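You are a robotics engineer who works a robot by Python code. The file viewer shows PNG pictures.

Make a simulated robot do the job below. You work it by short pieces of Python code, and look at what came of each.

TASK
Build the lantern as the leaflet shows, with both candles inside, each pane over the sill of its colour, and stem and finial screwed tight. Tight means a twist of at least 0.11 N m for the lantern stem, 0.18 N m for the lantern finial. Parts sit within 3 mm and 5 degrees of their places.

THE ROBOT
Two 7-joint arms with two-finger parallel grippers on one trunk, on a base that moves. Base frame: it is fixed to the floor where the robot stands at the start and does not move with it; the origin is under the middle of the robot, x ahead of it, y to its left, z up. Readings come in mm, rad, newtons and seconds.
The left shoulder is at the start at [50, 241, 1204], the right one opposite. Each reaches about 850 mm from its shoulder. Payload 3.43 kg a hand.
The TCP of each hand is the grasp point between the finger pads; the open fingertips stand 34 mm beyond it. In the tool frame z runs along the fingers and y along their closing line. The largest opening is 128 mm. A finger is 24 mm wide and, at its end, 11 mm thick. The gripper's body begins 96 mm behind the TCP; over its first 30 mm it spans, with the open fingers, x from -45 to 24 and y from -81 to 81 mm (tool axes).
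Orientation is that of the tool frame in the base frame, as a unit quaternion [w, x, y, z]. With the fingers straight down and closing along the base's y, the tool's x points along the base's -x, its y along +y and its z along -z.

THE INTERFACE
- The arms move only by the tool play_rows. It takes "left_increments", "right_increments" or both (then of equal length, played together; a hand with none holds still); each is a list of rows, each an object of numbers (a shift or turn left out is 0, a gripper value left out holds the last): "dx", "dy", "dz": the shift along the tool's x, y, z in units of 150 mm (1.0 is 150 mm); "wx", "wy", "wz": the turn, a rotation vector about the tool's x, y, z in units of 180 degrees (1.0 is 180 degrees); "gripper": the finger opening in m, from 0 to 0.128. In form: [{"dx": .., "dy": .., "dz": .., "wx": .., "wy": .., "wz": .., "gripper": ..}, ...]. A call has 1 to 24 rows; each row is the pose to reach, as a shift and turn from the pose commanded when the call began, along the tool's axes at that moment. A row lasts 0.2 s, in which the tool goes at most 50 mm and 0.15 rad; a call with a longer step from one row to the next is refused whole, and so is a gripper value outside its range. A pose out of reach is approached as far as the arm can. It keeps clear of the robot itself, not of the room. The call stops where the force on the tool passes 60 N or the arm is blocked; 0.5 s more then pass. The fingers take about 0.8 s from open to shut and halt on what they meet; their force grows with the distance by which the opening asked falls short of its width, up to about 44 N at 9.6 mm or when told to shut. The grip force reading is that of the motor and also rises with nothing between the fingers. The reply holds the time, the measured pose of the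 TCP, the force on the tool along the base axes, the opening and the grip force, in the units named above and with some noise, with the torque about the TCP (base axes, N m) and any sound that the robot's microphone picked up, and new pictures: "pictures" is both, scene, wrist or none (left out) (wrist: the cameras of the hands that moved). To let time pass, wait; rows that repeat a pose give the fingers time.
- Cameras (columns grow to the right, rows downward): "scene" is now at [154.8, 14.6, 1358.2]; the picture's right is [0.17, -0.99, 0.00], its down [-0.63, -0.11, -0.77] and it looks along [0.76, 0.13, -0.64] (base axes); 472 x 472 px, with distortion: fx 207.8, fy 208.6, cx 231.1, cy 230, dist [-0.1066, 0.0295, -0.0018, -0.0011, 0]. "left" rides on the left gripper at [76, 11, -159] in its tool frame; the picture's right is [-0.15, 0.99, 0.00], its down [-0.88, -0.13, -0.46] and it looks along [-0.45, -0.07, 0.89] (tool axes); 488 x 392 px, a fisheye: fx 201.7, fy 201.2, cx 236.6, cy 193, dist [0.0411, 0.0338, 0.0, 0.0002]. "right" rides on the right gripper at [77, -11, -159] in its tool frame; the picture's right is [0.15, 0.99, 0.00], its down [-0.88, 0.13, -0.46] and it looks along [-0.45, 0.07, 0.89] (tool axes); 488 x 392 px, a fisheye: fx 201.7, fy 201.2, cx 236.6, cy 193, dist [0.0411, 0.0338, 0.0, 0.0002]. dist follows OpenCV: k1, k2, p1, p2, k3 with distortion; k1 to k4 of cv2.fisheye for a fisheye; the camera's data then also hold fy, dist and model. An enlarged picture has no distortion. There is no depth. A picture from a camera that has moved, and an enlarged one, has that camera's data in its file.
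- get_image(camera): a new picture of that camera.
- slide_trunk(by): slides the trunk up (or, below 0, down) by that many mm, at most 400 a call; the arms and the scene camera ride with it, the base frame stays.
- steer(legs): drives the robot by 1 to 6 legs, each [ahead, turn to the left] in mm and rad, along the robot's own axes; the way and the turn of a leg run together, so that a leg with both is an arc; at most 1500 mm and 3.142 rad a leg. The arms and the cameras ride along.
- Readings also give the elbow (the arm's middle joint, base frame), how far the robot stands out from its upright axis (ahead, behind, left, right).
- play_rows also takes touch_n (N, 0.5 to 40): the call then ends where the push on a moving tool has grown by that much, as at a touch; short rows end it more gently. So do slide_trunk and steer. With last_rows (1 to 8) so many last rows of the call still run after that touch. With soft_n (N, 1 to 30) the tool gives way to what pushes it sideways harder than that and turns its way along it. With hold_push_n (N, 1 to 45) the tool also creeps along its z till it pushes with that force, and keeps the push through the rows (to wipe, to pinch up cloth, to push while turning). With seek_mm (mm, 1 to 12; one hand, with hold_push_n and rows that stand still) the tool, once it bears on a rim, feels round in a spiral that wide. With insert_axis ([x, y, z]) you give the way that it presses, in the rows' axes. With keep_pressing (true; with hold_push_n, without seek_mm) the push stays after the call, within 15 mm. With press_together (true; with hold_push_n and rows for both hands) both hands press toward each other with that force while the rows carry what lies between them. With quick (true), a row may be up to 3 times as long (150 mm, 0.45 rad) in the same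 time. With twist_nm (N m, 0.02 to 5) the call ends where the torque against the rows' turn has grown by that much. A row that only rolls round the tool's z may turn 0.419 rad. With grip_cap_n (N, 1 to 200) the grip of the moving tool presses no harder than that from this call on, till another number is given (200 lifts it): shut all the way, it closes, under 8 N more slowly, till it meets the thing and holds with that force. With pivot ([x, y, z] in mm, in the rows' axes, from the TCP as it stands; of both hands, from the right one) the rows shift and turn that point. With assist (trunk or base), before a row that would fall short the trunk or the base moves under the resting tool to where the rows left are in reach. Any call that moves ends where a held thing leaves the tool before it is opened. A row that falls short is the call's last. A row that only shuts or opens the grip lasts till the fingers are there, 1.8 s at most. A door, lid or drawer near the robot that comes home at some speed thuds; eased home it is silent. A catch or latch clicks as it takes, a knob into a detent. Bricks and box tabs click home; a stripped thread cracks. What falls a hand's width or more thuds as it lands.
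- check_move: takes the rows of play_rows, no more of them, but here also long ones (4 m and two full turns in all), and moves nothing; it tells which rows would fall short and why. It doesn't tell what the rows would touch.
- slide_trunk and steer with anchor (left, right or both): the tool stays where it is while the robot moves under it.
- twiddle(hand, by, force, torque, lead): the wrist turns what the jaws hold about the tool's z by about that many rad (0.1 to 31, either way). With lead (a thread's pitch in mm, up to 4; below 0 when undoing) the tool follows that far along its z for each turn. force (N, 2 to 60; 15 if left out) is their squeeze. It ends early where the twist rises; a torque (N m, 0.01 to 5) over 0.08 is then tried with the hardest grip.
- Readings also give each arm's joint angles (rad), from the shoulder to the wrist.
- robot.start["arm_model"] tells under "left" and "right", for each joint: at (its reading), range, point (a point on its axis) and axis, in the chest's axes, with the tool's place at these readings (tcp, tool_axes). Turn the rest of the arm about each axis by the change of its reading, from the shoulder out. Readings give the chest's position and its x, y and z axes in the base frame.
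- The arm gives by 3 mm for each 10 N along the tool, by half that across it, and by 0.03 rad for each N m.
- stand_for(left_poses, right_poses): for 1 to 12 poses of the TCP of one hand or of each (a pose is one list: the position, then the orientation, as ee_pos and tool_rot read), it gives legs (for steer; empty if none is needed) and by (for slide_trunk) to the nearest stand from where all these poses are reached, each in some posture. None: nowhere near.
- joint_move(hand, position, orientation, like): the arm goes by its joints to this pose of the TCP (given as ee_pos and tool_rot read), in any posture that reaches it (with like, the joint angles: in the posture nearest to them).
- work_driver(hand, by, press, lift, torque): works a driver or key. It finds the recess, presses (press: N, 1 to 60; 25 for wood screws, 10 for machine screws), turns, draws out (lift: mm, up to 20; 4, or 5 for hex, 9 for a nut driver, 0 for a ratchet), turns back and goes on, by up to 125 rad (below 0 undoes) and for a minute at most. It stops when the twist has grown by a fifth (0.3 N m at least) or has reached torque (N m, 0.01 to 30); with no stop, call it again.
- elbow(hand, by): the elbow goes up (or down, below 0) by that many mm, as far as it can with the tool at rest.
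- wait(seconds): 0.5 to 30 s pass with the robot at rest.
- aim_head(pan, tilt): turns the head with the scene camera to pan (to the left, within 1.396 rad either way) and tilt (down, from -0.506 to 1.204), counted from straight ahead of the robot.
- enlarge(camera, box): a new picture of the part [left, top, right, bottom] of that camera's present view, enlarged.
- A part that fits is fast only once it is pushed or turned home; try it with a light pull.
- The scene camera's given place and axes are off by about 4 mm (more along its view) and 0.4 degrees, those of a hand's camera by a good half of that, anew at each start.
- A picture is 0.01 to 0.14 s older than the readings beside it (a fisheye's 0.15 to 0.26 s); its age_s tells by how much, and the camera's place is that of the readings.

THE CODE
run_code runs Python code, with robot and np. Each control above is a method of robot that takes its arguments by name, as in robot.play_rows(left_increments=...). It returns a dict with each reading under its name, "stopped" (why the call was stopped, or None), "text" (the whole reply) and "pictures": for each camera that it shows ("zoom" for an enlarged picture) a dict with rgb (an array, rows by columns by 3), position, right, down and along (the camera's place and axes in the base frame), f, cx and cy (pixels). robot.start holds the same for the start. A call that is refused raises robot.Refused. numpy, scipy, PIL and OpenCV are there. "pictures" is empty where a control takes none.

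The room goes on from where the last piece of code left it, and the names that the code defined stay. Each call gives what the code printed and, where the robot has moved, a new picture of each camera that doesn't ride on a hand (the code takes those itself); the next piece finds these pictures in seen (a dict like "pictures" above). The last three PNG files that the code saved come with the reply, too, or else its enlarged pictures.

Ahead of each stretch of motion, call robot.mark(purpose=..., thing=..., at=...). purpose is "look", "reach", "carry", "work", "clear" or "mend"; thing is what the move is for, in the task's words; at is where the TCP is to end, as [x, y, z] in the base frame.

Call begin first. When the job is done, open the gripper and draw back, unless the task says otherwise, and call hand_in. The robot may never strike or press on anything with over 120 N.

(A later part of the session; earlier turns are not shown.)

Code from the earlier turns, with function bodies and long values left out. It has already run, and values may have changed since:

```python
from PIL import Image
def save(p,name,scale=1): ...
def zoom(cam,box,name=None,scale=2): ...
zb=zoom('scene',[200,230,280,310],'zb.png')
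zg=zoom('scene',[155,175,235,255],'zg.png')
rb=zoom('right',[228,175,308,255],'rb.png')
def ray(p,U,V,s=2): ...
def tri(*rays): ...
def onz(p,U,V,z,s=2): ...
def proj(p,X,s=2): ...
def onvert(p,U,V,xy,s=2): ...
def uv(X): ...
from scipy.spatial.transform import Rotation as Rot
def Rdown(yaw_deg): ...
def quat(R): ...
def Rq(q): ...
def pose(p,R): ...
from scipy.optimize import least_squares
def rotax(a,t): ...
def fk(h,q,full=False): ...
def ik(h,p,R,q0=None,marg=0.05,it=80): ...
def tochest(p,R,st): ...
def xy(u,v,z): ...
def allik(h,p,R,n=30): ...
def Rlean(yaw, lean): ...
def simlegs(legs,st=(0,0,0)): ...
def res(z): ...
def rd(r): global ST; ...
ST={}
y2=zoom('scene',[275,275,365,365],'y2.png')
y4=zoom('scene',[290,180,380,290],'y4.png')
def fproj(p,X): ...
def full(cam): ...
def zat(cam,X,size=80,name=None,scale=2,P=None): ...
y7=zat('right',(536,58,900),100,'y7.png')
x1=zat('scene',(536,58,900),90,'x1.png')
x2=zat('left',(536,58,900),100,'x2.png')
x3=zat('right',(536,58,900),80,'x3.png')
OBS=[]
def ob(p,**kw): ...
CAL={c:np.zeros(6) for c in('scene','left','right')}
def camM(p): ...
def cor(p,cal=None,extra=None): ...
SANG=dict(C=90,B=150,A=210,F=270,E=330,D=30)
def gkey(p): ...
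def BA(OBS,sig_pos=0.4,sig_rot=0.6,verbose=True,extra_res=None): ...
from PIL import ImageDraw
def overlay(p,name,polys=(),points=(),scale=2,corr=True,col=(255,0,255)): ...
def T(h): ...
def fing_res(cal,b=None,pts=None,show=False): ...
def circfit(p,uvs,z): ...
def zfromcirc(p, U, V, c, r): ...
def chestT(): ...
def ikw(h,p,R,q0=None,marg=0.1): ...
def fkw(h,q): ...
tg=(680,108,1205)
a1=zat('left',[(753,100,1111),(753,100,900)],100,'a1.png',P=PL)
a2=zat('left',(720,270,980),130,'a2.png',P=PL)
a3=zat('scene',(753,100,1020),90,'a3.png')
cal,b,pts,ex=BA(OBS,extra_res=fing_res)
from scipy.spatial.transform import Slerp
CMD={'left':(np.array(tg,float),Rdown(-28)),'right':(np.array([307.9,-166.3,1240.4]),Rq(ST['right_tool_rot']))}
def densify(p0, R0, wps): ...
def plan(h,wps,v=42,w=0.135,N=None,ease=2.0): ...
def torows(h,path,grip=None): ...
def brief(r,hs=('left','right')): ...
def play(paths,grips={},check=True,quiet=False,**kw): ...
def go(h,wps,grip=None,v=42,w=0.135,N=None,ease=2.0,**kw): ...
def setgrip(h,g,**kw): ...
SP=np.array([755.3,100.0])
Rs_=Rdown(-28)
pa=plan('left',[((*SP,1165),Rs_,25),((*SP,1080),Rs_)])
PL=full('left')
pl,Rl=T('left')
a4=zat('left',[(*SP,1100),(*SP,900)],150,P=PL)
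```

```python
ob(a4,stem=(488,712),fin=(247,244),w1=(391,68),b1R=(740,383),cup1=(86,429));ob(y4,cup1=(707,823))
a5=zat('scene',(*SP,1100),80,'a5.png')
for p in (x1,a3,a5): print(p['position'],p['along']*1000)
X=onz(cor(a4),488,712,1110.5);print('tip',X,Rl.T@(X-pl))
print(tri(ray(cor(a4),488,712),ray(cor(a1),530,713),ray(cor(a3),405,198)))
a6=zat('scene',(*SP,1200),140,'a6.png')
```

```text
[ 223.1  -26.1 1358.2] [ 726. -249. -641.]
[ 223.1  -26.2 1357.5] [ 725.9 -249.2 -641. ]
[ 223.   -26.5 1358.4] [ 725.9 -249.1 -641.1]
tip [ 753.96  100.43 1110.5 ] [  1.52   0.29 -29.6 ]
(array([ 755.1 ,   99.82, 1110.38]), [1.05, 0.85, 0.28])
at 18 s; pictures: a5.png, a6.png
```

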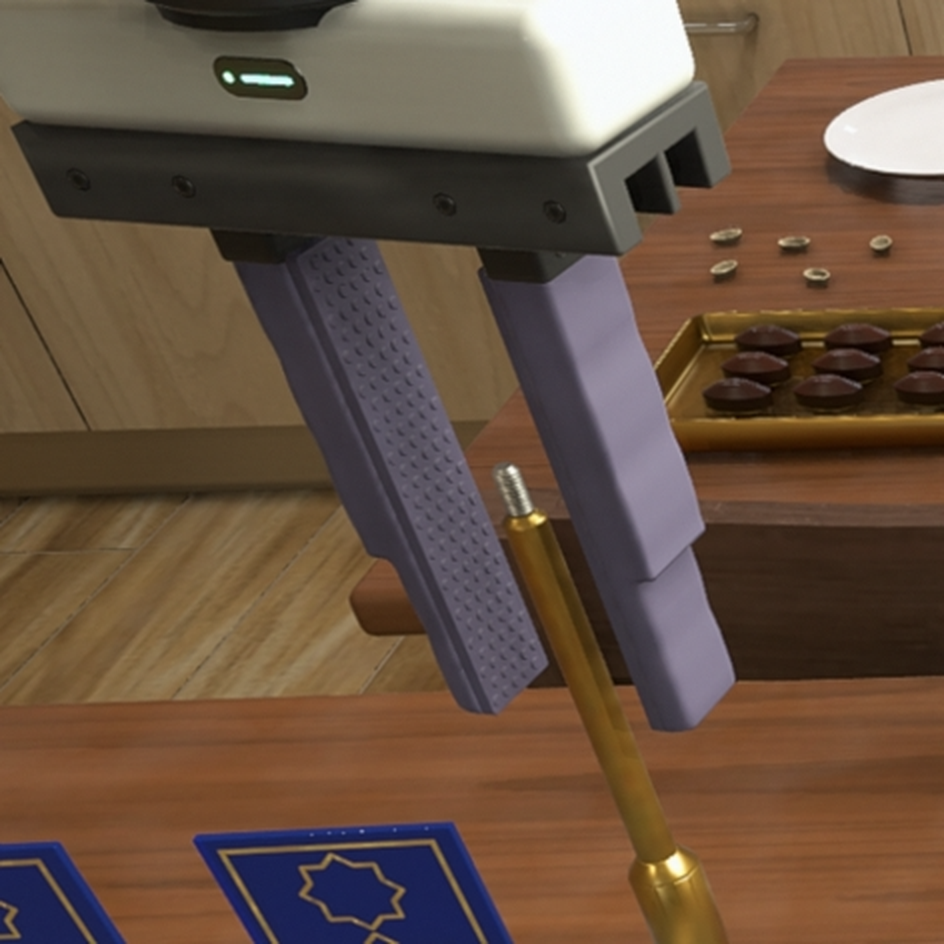

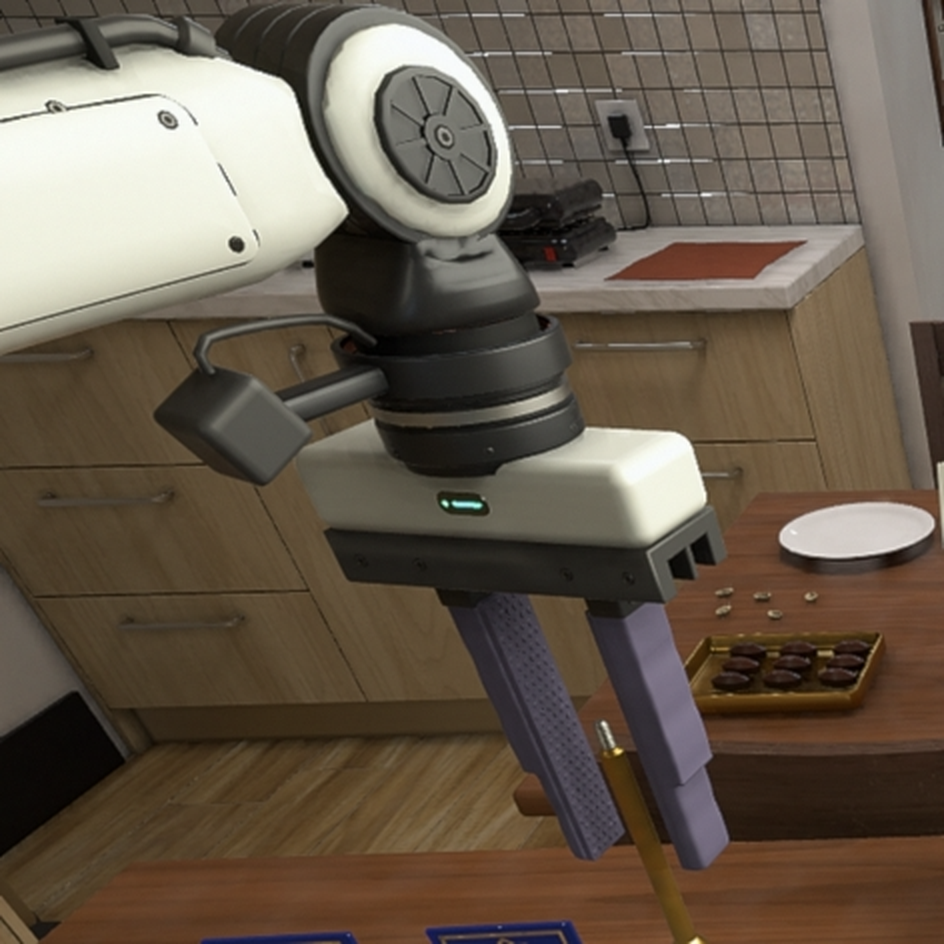

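```python
robot.mark(purpose='reach',thing='lantern stem',at=[755,100,1080])
r=setgrip('left',0)
CL=np.array([533.1,63.4,0]);BY=-14.39;RB=75.3
def sock(k,z=915.7): a=np.radians(SANG[k]+BY);return np.array([CL[0]+RB*np.cos(a),CL[1]+RB*np.sin(a),z])
Rst=Rlean(35,27);pst=sock('F')-Rst@np.array([12,0,34])
print(pst,ikw('right',pst,Rst),ikw('left',(CL[0],CL[1],1118),Rs_))
pa=plan('left',[((*SP,1135),Rs_,20),((CL[0],CL[1],1135),Rs_,15),((CL[0],CL[1],1119),Rs_)],v=30)
pb=plan('right',[(pst+[0,0,70],Rst,40),(pst+[0,0,10],Rst)],N=len(pa))
pa=plan('left',[((*SP,1135),Rs_,20),((CL[0],CL[1],1135),Rs_,15),((CL[0],CL[1],1119),Rs_)],v=30,N=len(pb))
for (p,R,t),(p2,_,_) in zip(pa,pb): print(p,p2)
print(robot.check_move(left_increments=torows('left',pa),right_increments=torows('right',pb))['text'])
```

```text
left pos [ 755.1   99.4 1080.7] err [-0.2 -0.6  0.7] rot err mrad [-1.  -3.9  2.1] F [-0.4, -0.7, 0.6] M [-0.08, 0.03, -0.01] w 9.0 gf 44.4 q [ 1.96  0.78 -1.9   1.11  1.83 -1.65  0.3 ]
t 18.6 chest [80.0, 36.5, 1203.3] | left joints allow a turn about the tool's z of: [3.316, -2.793]
[510.5  -12.26 951.44] (array([ 1.49,  0.04, -1.62,  1.69, -1.92,  1.13, -2.53]), np.float64(0.0007935475983518172), np.float64(2.060247674175888e-06)) (array([ 2.19,  0.96, -1.81,  1.99,  2.  , -1.68,  1.02]), np.float64(0.001090210940604753), np.float64(2.193378046866936e-06))
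[ 755.3   100.   1089.26] [ 315.8  -160.29 1231.86]
[ 755.3   100.   1110.09] [ 333.59 -146.77 1212.64]
[ 745.92   98.45 1133.07] [ 356.32 -129.49 1188.08]
[ 719.9    94.17 1135.  ] [ 379.04 -112.21 1163.52]
[ 693.63   89.84 1135.  ] [ 401.77  -94.93 1138.96]
[ 667.36   85.52 1135.  ] [ 424.49  -77.65 1114.39]
[ 641.1    81.19 1135.  ] [ 447.22  -60.37 1089.83]
[ 614.83   76.86 1135.  ] [ 469.94  -43.1  1065.27]
[ 588.56   72.54 1135.  ] [ 491.17  -26.96 1041.89]
[ 562.29   68.21 1135.  ] [ 502.67  -18.21 1022.49]
[ 540.56   64.63 1133.73] [510.26 -12.44 989.28]
[ 533.32   63.44 1123.43] [510.5  -12.26 968.4 ]
[ 533.1   63.4 1119. ] [510.5  -12.26 961.44]
every row is in reach
at 19 s; pictures: scene
```

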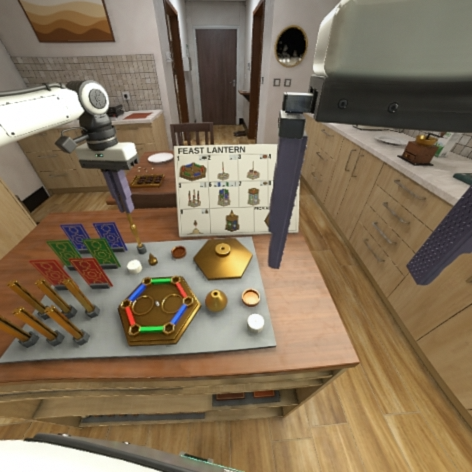

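```python
robot.mark(purpose='carry',thing='lantern stem',at=[533,63,1118])
wl=[((*SP,1150),Rs_,15),((CL[0],CL[1],1140),Rs_,20),((CL[0],CL[1],1118),Rs_)]
pa=plan('left',wl,v=30)
pb=plan('right',[(pst+[0,0,70],Rst,40),(pst+[0,0,10],Rst)],N=len(pa))
r=play({'left':pa,'right':pb},{'right':8})
b1=zat('left',(CL[0],CL[1],920),66,'b1.png');b2=zat('right',(CL[0],CL[1],925),110,'b2.png');b3=zat('scene',(CL[0],CL[1],930),80,'b3.png')
```

```text
left pos [ 533.8   63.1 1118.2] err [ 0.7 -0.3  0.2] rot err mrad [0.5 1.9 4.1] F [0.1, 0.7, -1.2] M [0.0, -0.03, 0.01] w 9.0 gf 43.4 q [ 2.23  0.95 -1.86  1.98  2.02 -1.66  1.01]
right pos [510.4 -13.6 962.6] err [-0.1  -1.34  1.16] rot err mrad [-2.2 -1.6  0.7] F [0.0, 0.2, 0.9] M [0.0, 0.02, -0.02] w 8.3 gf 0.1 q [ 1.6   0.03 -1.7   1.69 -1.83  1.05 -2.5 ]
t 21.7 chest [79.4, 35.9, 1202.5] | left joints allow a turn about the tool's z of: [4.014, -2.269] ; right joints allow a turn about the tool's z of: [6.109, -0.524]
at 22 s; pictures: scene, b1.png, b2.png, b3.png
```

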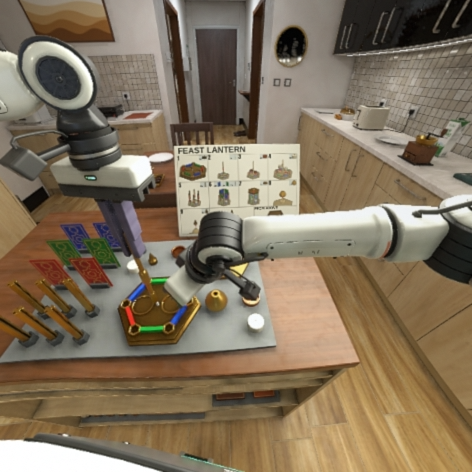

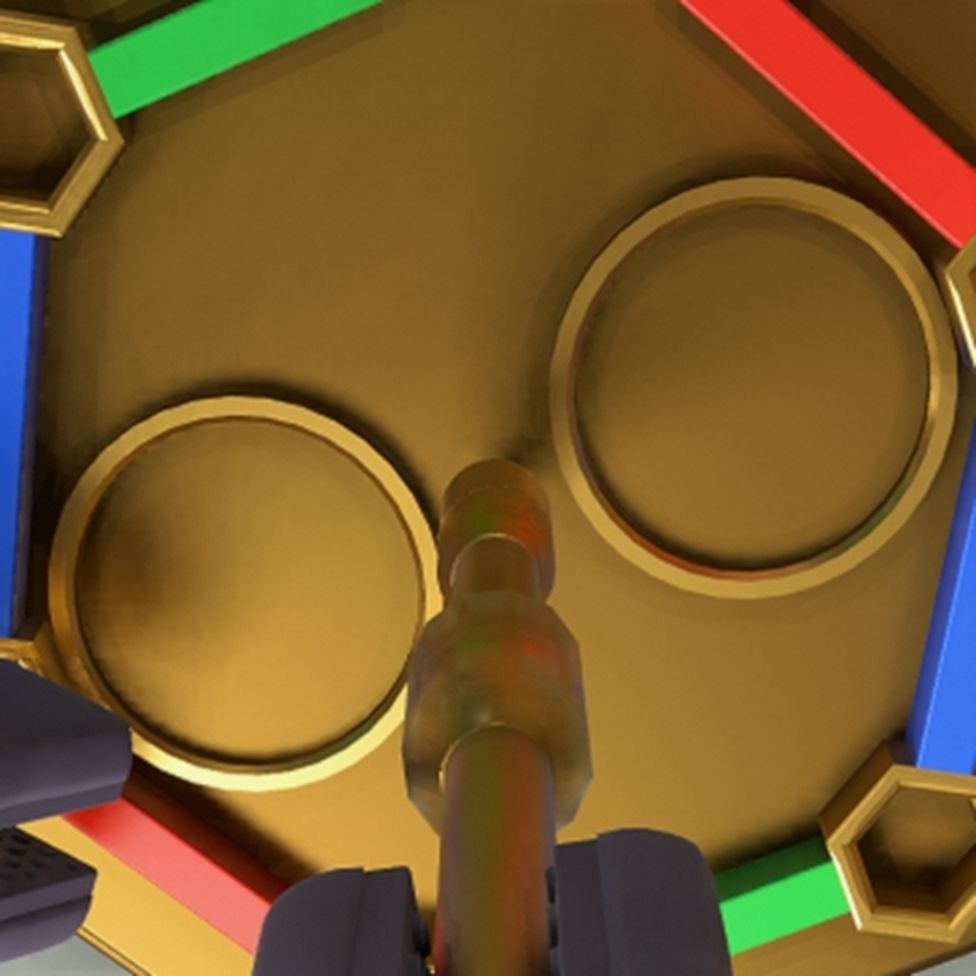

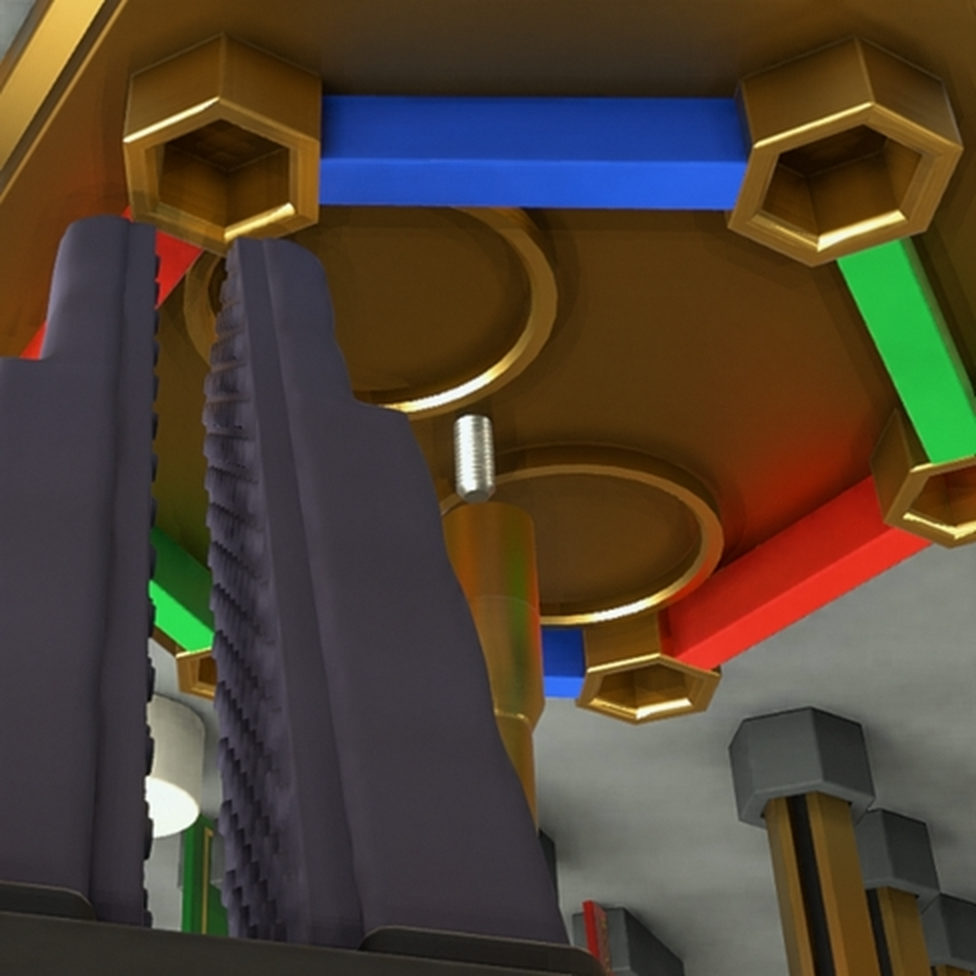

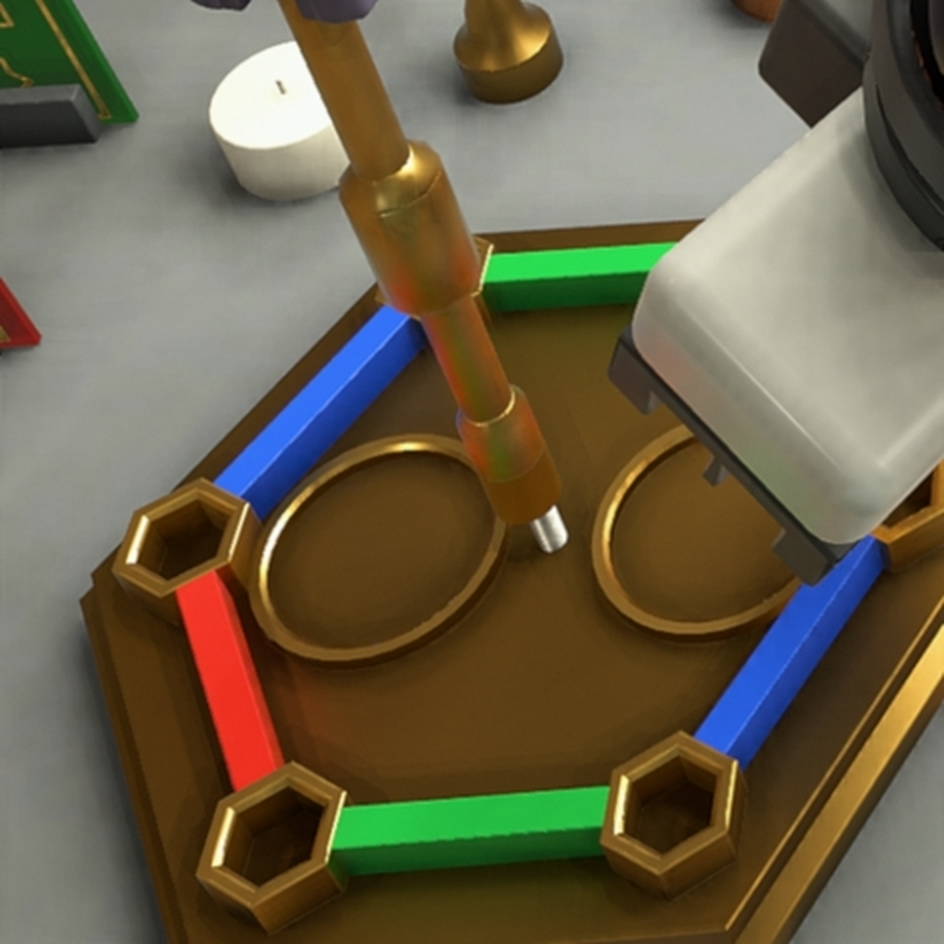

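```python
from scipy.ndimage import gaussian_filter,map_coordinates
def gradimg(p):
    if '_g' not in p:
        I=np.asarray(p['rgb']).astype(float);I=np.sqrt(I/255)*255
        p['_g']=np.stack([np.stack([gaussian_filter(I[...,c],0.8,order=o) for c in range(3)],-1) for o in((0,1),(1,0))],0)
    return p['_g']
def edgesearch(p,uvs,nrm,rng_):
    G=gradimg(p);s=np.arange(-rng_,rng_+0.01,0.25);Q=uvs[:,None,:]+s[None,:,None]*nrm[:,None,:]
    val=0
    for c in range(3):
        gx=map_coordinates(G[0,...,c],[Q[...,1],Q[...,0]],order=1,cval=0);gy=map_coordinates(G[1,...,c],[Q[...,1],Q[...,0]],order=1,cval=0)
        val=val+(gx*nrm[:,None,0]+gy*nrm[:,None,1])**2
    val=np.sqrt(val);wv=val*np.exp(-0.5*(s/(rng_*0.9))**2);k=wv.argmax(1);m=val[np.arange(len(k)),k]
    ok=(k>0)&(k<len(s)-1)&(m>2.0);return s[k],m,ok
def seg(a,b,n=8,lo=0.1,hi=0.9):
    a=np.array(a,float);b=np.array(b,float);t=np.linspace(lo,hi,n)[:,None];d=(b-a)/np.linalg.norm(b-a);return np.hstack([a+(b-a)*t,np.tile(d,(n,1))])
def arc(c,r,n=30,a0=0,a1=360):
    a=np.radians(np.linspace(a0,a1,n,endpoint=(a1-a0)<360));return np.c_[c[0]+r*np.cos(a),c[1]+r*np.sin(a),np.full(n,c[2]),-np.sin(a),np.cos(a),np.zeros(n)]
def dirv(deg): return np.array([np.cos(np.radians(deg)),np.sin(np.radians(deg)),0])
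def hexpts(c,ap,a0): return [np.array(c,float)+ap/np.cos(np.pi/6)*dirv(a0+30+60*i) for i in range(7)]
def hexseg(c,ap,a0,n=4): H=hexpts(c,ap,a0);return np.vstack([seg(H[i],H[i+1],n,0.2,0.8) for i in range(6)])
def sil(cam,c0,c1,r,n=10):
    c0=np.array(c0,float);c1=np.array(c1,float);ax=(c1-c0)/np.linalg.norm(c1-c0);v=np.array(cam)-c0;v-=ax*(v@ax);D=np.linalg.norm(v);v/=D;w=np.cross(ax,v);ca=r/D;sa=np.sqrt(1-ca*ca)
    return [seg(c0+r*(ca*v+s*sa*w),c1+r*(ca*v+s*sa*w),n,0,1) for s in(1,-1)]
def edgefit(pics,model,x0,prior,rngs=(6,4,2.5,1.5),verbose=True):
    # model(x,i)-> (camera dict, samples Nx6)
    x0=np.array(x0,float);x=x0.copy();prior=np.array(prior,float)
    for rg in rngs:
        D=[]
        for i,p in enumerate(pics):
            q,S_=model(x,i);u0=proj(q,S_[:,:3],1);u1=proj(q,S_[:,:3]+0.1*S_[:,3:],1);t=u1-u0;t/=np.linalg.norm(t,axis=1)[:,None]+1e-12;nr=np.c_[-t[:,1],t[:,0]]
            s,m,ok=edgesearch(p,u0,nr,rg);H,W=p['rgb'].shape[:2];ok&=(u0>2).all(1)&(u0[:,0]<W-3)&(u0[:,1]<H-3)
            D.append((u0+s[:,None]*nr,nr,ok,np.clip(m/8,0.3,1)))
        def f(x):
            out=[]
            for i,(tg_,nr,ok,w) in enumerate(D):
                q,S_=model(x,i);out.append((((proj(q,S_[:,:3],1)-tg_)*nr).sum(1)*w/0.4)[ok])
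            return np.concatenate(out+[(x-x0)/prior])
        s=least_squares(f,x,loss='cauchy',f_scale=max(1.0,rg/2),x_scale=np.minimum(prior,1));x=s.x
    if verbose: print('edges',[int(d[2].sum()) for d in D],'median res px',np.median(np.abs(s.fun))*0.4)
    return x
def drawS(p,q,S_,name,scale=2,crop=None):
    im=Image.fromarray(np.asarray(p['rgb']).astype(np.uint8));im=im.resize((im.width*scale,im.height*scale),Image.LANCZOS);d=ImageDraw.Draw(im)
    for u,v in proj(q,S_[:,:3],scale): d.ellipse([u-1,v-1,u+1,v+1],fill=(255,0,255))
    if crop: im=im.crop(crop)
    im.save(name)
GEO=dict(R=75.3,ap=13.0,sw=4.3,zs=-2.5,rc=36.0,ro=26.5,ri=23.7,zr=-9.0)
def basemodel(c,yaw,g=GEO,rings=True,socks=True):
    out=[];c=np.array(c,float);Sx=[c+g['R']*dirv(yaw+30+60*i) for i in range(7)]
    for i in range(6):
        if socks: out.append(hexseg(Sx[i],g['ap'],yaw+30))
        nn=dirv(yaw+60+60*i)
        for s in(1,-1): out.append(seg(Sx[i]+s*g['sw']*nn+[0,0,g['zs']],Sx[i+1]+s*g['sw']*nn+[0,0,g['zs']],10,0.24,0.76))
    if rings:
        for s in(1,-1):
            for r_ in(g['ro'],g['ri']): out.append(arc(c+s*g['rc']*dirv(yaw+90)+[0,0,g['zr']],r_,24))
    return np.vstack(out)
ob(b2,A=(842,187),F=(223,177),C=(650,690),st=(475,493));ob(b3,A=(672,801),B=(275,834),C=(184,539));
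cal,b,pts,ex=BA(OBS,extra_res=fing_res,verbose=False);print(b,cal)
CAL.update({k:v.copy() for k,v in cal.items()});PT=dict(pts)
pics=[x1,x2,x3,y2,y7,zb,rb,b1,b2,b3];keys=list(GEO)
def model(x,i):
    g=dict(zip(keys,x[4:12]));return cor(pics[i],extra=x[12+6*i:18+6*i]),basemodel(x[:3],x[3],g)
xf=edgefit(pics,model,np.r_[b[:3],b[4],[GEO[k] for k in keys],np.zeros(6*len(pics))],np.r_[[1,1,1,.3],[1]*8,[.6,.6,.6,1,1,1]*len(pics)],rngs=(4,3,2,1.5))
print(xf[:4],dict(zip(keys,xf[4:12].round(2))));print(xf[12:].reshape(-1,6))
for i,nm in((7,'o1.png'),(8,'o2.png'),(9,'o3.png')): drawS(pics[i],*model(xf,i),nm)
```

```text
[532.6   63.73 916.28  75.34 -14.33 918.26] {'scene': array([-4.39, -1.18, -0.18,  2.69, -4.02,  1.57]), 'left': array([ 0.52,  0.6 , -0.67,  1.91,  0.83, -0.72]), 'right': array([-1.97, -6.2 ,  1.41,  1.89,  0.51, -0.8 ])}
edges [355, 358, 331, 353, 350, 358, 353, 193, 240, 285] median res px 0.23512979058415137
[533.04  63.87 916.18 -14.36] {'R': np.float64(75.29), 'ap': np.float64(12.13), 'sw': np.float64(4.04), 'zs': np.float64(0.03), 'rc': np.float64(36.16), 'ro': np.float64(26.49), 'ri': np.float64(23.34), 'zr': np.float64(-9.03)}
[[-0.58  0.59  0.24  0.78  0.46  0.46]
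 [-0.05  0.13 -0.83 -0.03  3.02 -0.29]
 [-1.54  0.19  0.01 -0.17 -0.31  2.2 ]
 [ 0.32 -0.28  0.21  0.08  0.48  0.22]
 [ 0.08  0.29 -0.2  -0.22  3.04 -1.73]
 [-0.04  0.33 -0.29  0.7   0.78 -0.14]
 [-0.13 -0.46  0.13  0.24  0.12 -1.89]
 [-0.16 -3.15 -1.33 -8.64 -0.2  -1.74]
 [-0.07 -0.06 -0.36 -0.18  0.44 -1.03]
 [-0.63  0.13  0.47  0.09  0.34  0.2 ]]
at 22 s; pictures: o1.png, o2.png, o3.png
```

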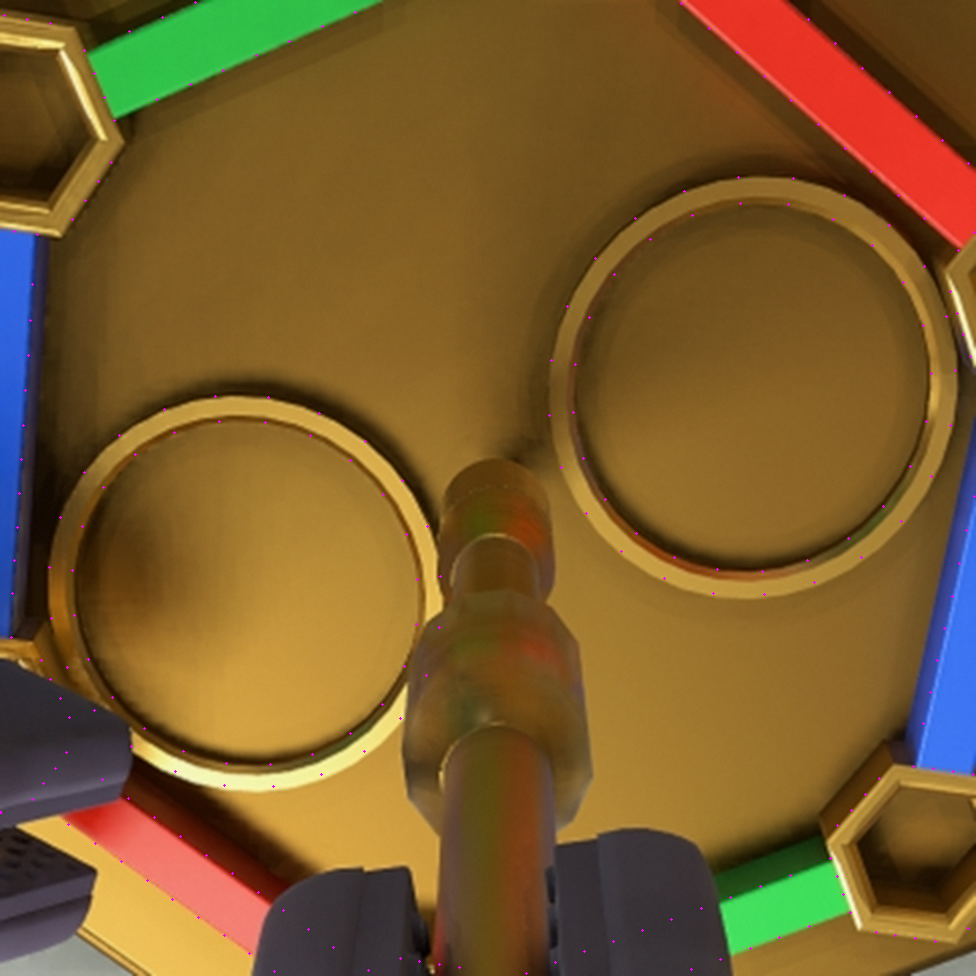

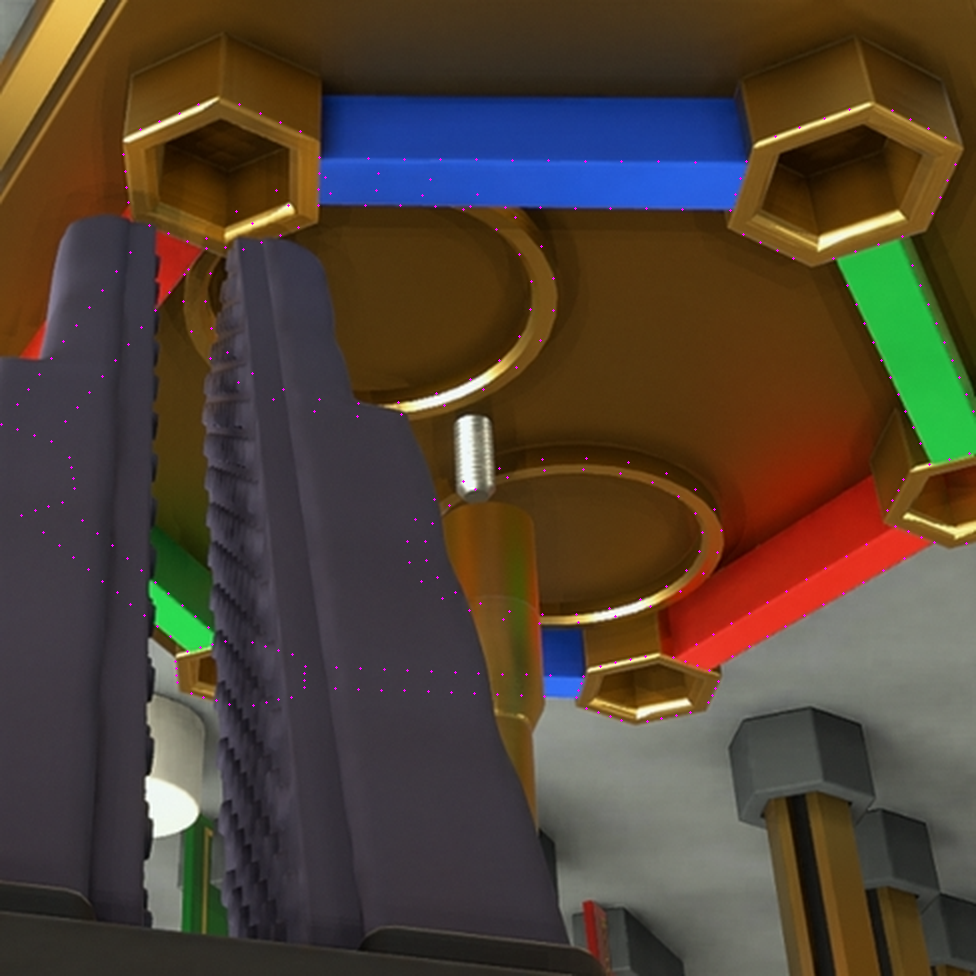

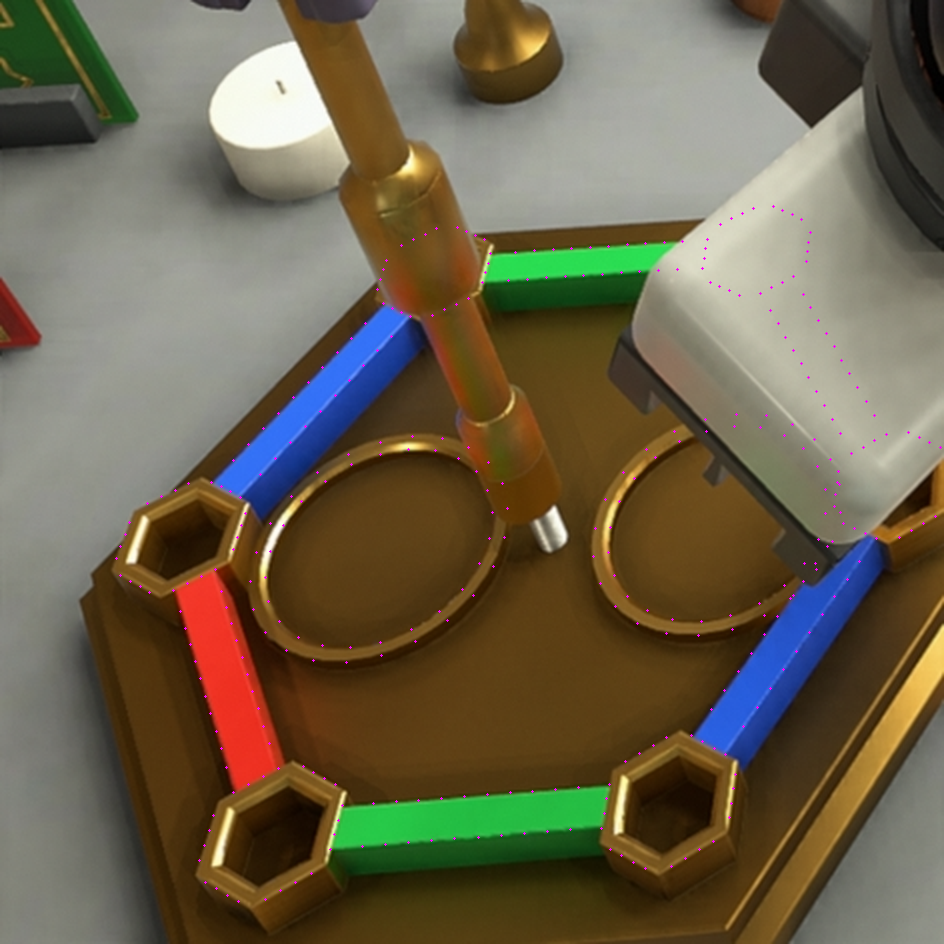

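```python
def edgefit(pics,model,x0,prior,rngs=(6,4,2.5,1.5),verbose=True,xs=None,sig=0.8):
    x0=np.array(x0,float);x=x0.copy() if xs is None else np.array(xs,float);prior=np.array(prior,float)
    for rg in rngs:
        D=[]
        for i,p in enumerate(pics):
            q,S_=model(x,i);u0=proj(q,S_[:,:3],1);u1=proj(q,S_[:,:3]+0.1*S_[:,3:],1);t=u1-u0;t/=np.linalg.norm(t,axis=1)[:,None]+1e-12;nr=np.c_[-t[:,1],t[:,0]]
            s,m,ok=edgesearch(p,u0,nr,rg);H,W=p['rgb'].shape[:2];ok&=(u0>2).all(1)&(u0[:,0]<W-3)&(u0[:,1]<H-3)
            D.append((u0+s[:,None]*nr,nr,ok,np.clip(m/8,0.3,1)))
        def fe(x):
            out=[]
            for i,(tg_,nr,ok,w) in enumerate(D):
                q,S_=model(x,i);out.append((((proj(q,S_[:,:3],1)-tg_)*nr).sum(1))[ok])
            return np.concatenate(out)
        w0=np.concatenate([d[3][d[2]] for d in D])
        for it in range(3):
            e=fe(x);J=np.stack([(fe(x+np.eye(len(x))[k]*0.02)-e)/0.02 for k in range(len(x))],1)
            dx=np.zeros(len(x))
            for k in range(6):
                c=max(0.5,rg/(1.5+it+k*0.5));w=w0**2/(1+((e+J@dx)/c)**2)/sig**2
                Hh=J.T@(J*w[:,None])+np.diag(1/prior**2);dx=-np.linalg.solve(Hh,J.T@(w*e)+(x-x0)/prior**2)
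            x=x+dx
            if it==1: break
    e=fe(x);edgefit.sd=np.sqrt(np.diag(np.linalg.inv(Hh)))
    if verbose: print('edges',[int(d[2].sum()) for d in D],'median res px %.2f'%np.median(np.abs(e)))
    return x
GEO.update(ap=12.2,sw=4.0,zs=-0.3,ri=23.4)
xf=edgefit(pics,model,np.r_[b[:3],b[4],[GEO[k] for k in keys],np.zeros(6*len(pics))],np.r_[[1,1,1,.3],[1]*8,[.6,.6,.6,1,1,1]*len(pics)],rngs=(6,4,3,2,1.5))
print(xf[:4],dict(zip(keys,xf[4:12].round(2))));print(xf[12:].reshape(-1,6))
GEO.update(dict(zip(keys,xf[4:12])));BC=xf[:3].copy();BY=xf[3]
Q3=[model(xf,i)[0] for i in(7,8,9)]
for q in Q3[1:]: pass
print('stud top',tri(ray(Q3[1],475,493),ray(model(xf,1)[0],516,529),ray(model(xf,3)[0],473,346),ray(model(xf,0)[0],488,448)))
def stemS(q,x):
    c=np.array([x[0],x[1],x[2]]);ax=np.array([x[3]/1000,x[4]/1000,1]);az=np.degrees(np.arctan2(*(q['position']-c)[1::-1]))
    return np.vstack(sil(q['position'],c+ax*3,c+ax*25,x[5])+sil(q['position'],c+ax*36,c+ax*60,x[6])+sil(q['position'],c+ax*118,c+ax*150,x[6])+[arc(c,x[5],14,az-75,az+75)])
xs=edgefit([b1,b2,b3],lambda x,i:(Q3[i],stemS(Q3[i],x)),[533,64,926,0,0,7,5],[3,3,3,10,10,.3,.3],rngs=(8,6,4,2.5,1.5));print(xs,edgefit.sd,'offset',xs[:3]-BC)
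for i,p in enumerate((b1,b2,b3)): drawS(p,Q3[i],np.vstack([stemS(Q3[i],xs),basemodel(BC,BY)]),f'o{i}.png')
```

```text
edges [354, 349, 325, 355, 349, 348, 352, 178, 245, 283] median res px 0.24
[532.82  63.71 916.38 -14.37] {'R': np.float64(75.22), 'ap': np.float64(12.12), 'sw': np.float64(4.04), 'zs': np.float64(0.04), 'rc': np.float64(36.05), 'ro': np.float64(25.88), 'ri': np.float64(23.55), 'zr': np.float64(-9.64)}
[[-0.33  0.25  0.34  0.07  0.23  0.39]
 [ 0.57  0.05 -0.4  -0.01  0.84 -0.25]
 [-0.96  0.29 -0.05 -0.42 -1.24  1.12]
 [ 0.42 -0.07  0.25  0.12  0.6   0.09]
 [ 0.72  0.21  0.22 -0.27  1.48 -1.05]
 [ 0.16  0.09 -0.11  0.14  0.69  0.03]
 [-0.03 -0.41  0.22  0.63 -0.02 -0.83]
 [-0.4   0.05 -0.64 -0.09 -0.54 -0.3 ]
 [ 0.09 -0.08 -0.43 -0.13  0.2  -0.31]
 [-0.39  0.07  0.5  -0.09  0.22  0.3 ]]
stud top (array([533.11,  63.81, 917.8 ]), [0.09, 0.27, 0.07, 0.35])
edges [70, 32, 72] median res px 0.26
[531.87  64.51 924.67   7.18  -2.16   7.02   4.93] [0.05 0.04 0.11 0.79 0.52 0.04 0.03] offset [-0.95  0.8   8.28]
at 22 s; pictures: o0.png, o1.png, o2.png
```

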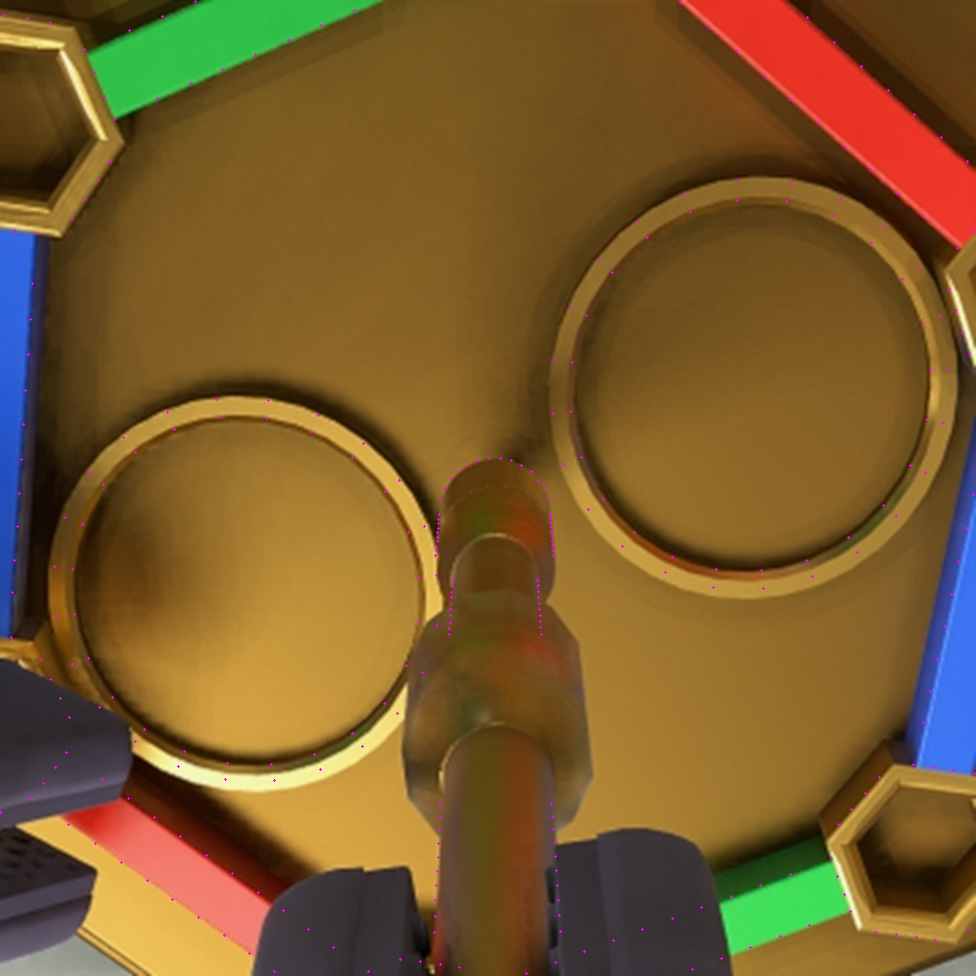

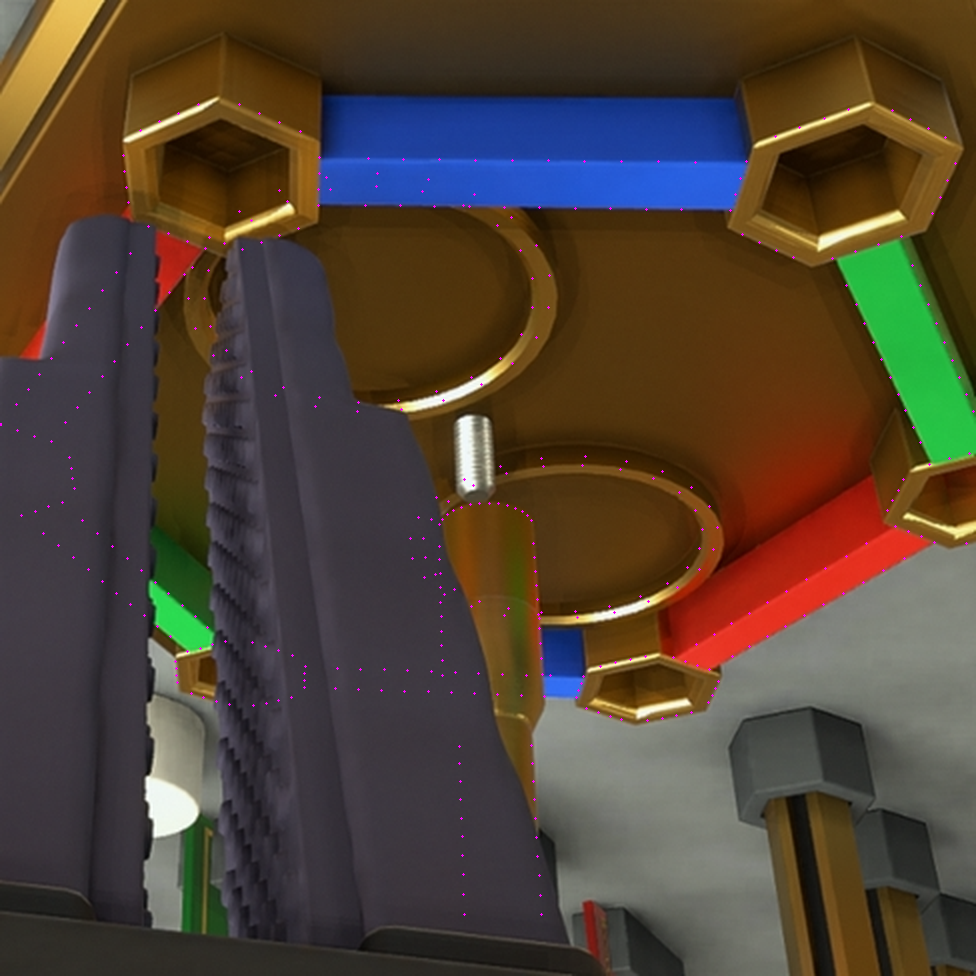

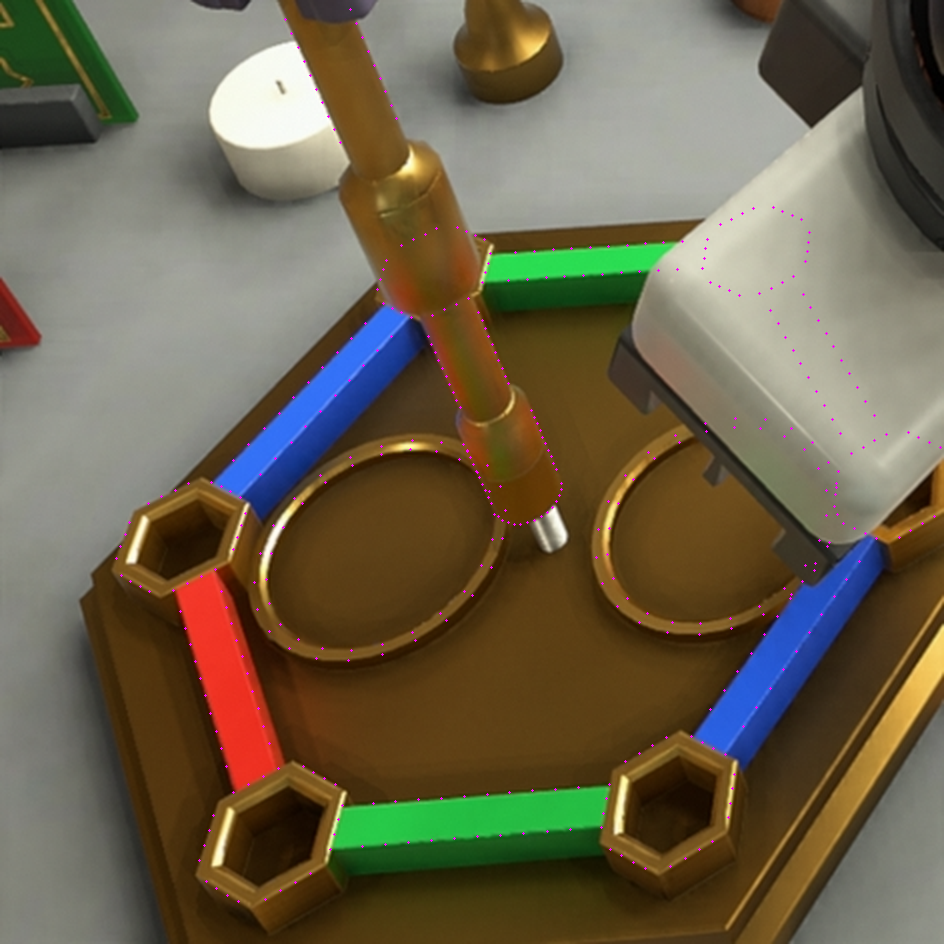

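```python
robot.mark(purpose='work',thing='lantern base',at=[float(a) for a in pst.round()])
r=go('right',[(pst+[0,0,-8],Rst)],v=4,ease=0.5,touch_n=8)
robot.mark(purpose='carry',thing='lantern stem',at=[533,63,1103])
p,R=CMD['left'];R2=Rot.from_rotvec([-0.002,-0.007,0]).as_matrix()@R;p2=p+[-0.25,-0.3,0]
r=go('left',[(p2+[0,0,-3],R2,1),(p2+[0,0,-24],R2)],v=2.5,w=0.004,ease=0.5,touch_n=4)
c2=zat('right',(*BC[:2],925),110,'c2.png');c3=zat('scene',(*BC[:2],930),80,'c3.png')
```

```text
right pos [511.4 -14.  954.7] err [0. 0. 0.] rot err mrad [0. 0. 0.] F [-0.5, -1.0, 0.3] M [-0.04, -0.01, -0.02] w 8.3 gf 0.3 q [ 1.59  0.02 -1.71  1.69 -1.85  1.04 -2.5 ]
t 23.1 chest [79.3, 35.8, 1202.4] | right joints allow a turn about the tool's z of: [6.109, -0.524] ; stopped in row 5 (right hand): the force on the tool changed by as much as was asked; the commanded pose now lies on the row's line, as far along as the tool got
left pos [ 533.7   62.2 1101.9] err [0. 0. 0.] rot err mrad [0. 0. 0.] F [-0.4, 0.0, 0.5] M [0.0, 0.05, 0.05] w 9.0 gf 43.7 q [ 2.2   0.97 -1.86  2.02  1.98 -1.63  1.03]
t 25.4 chest [79.4, 35.8, 1202.5] | left joints allow a turn about the tool's z of: [4.014, -2.094] ; stopped in row 9 (left hand): the force on the tool changed by as much as was asked; the commanded pose now lies on the row's line, as far along as the tool got
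at 25 s; pictures: scene, c2.png, c3.png
```

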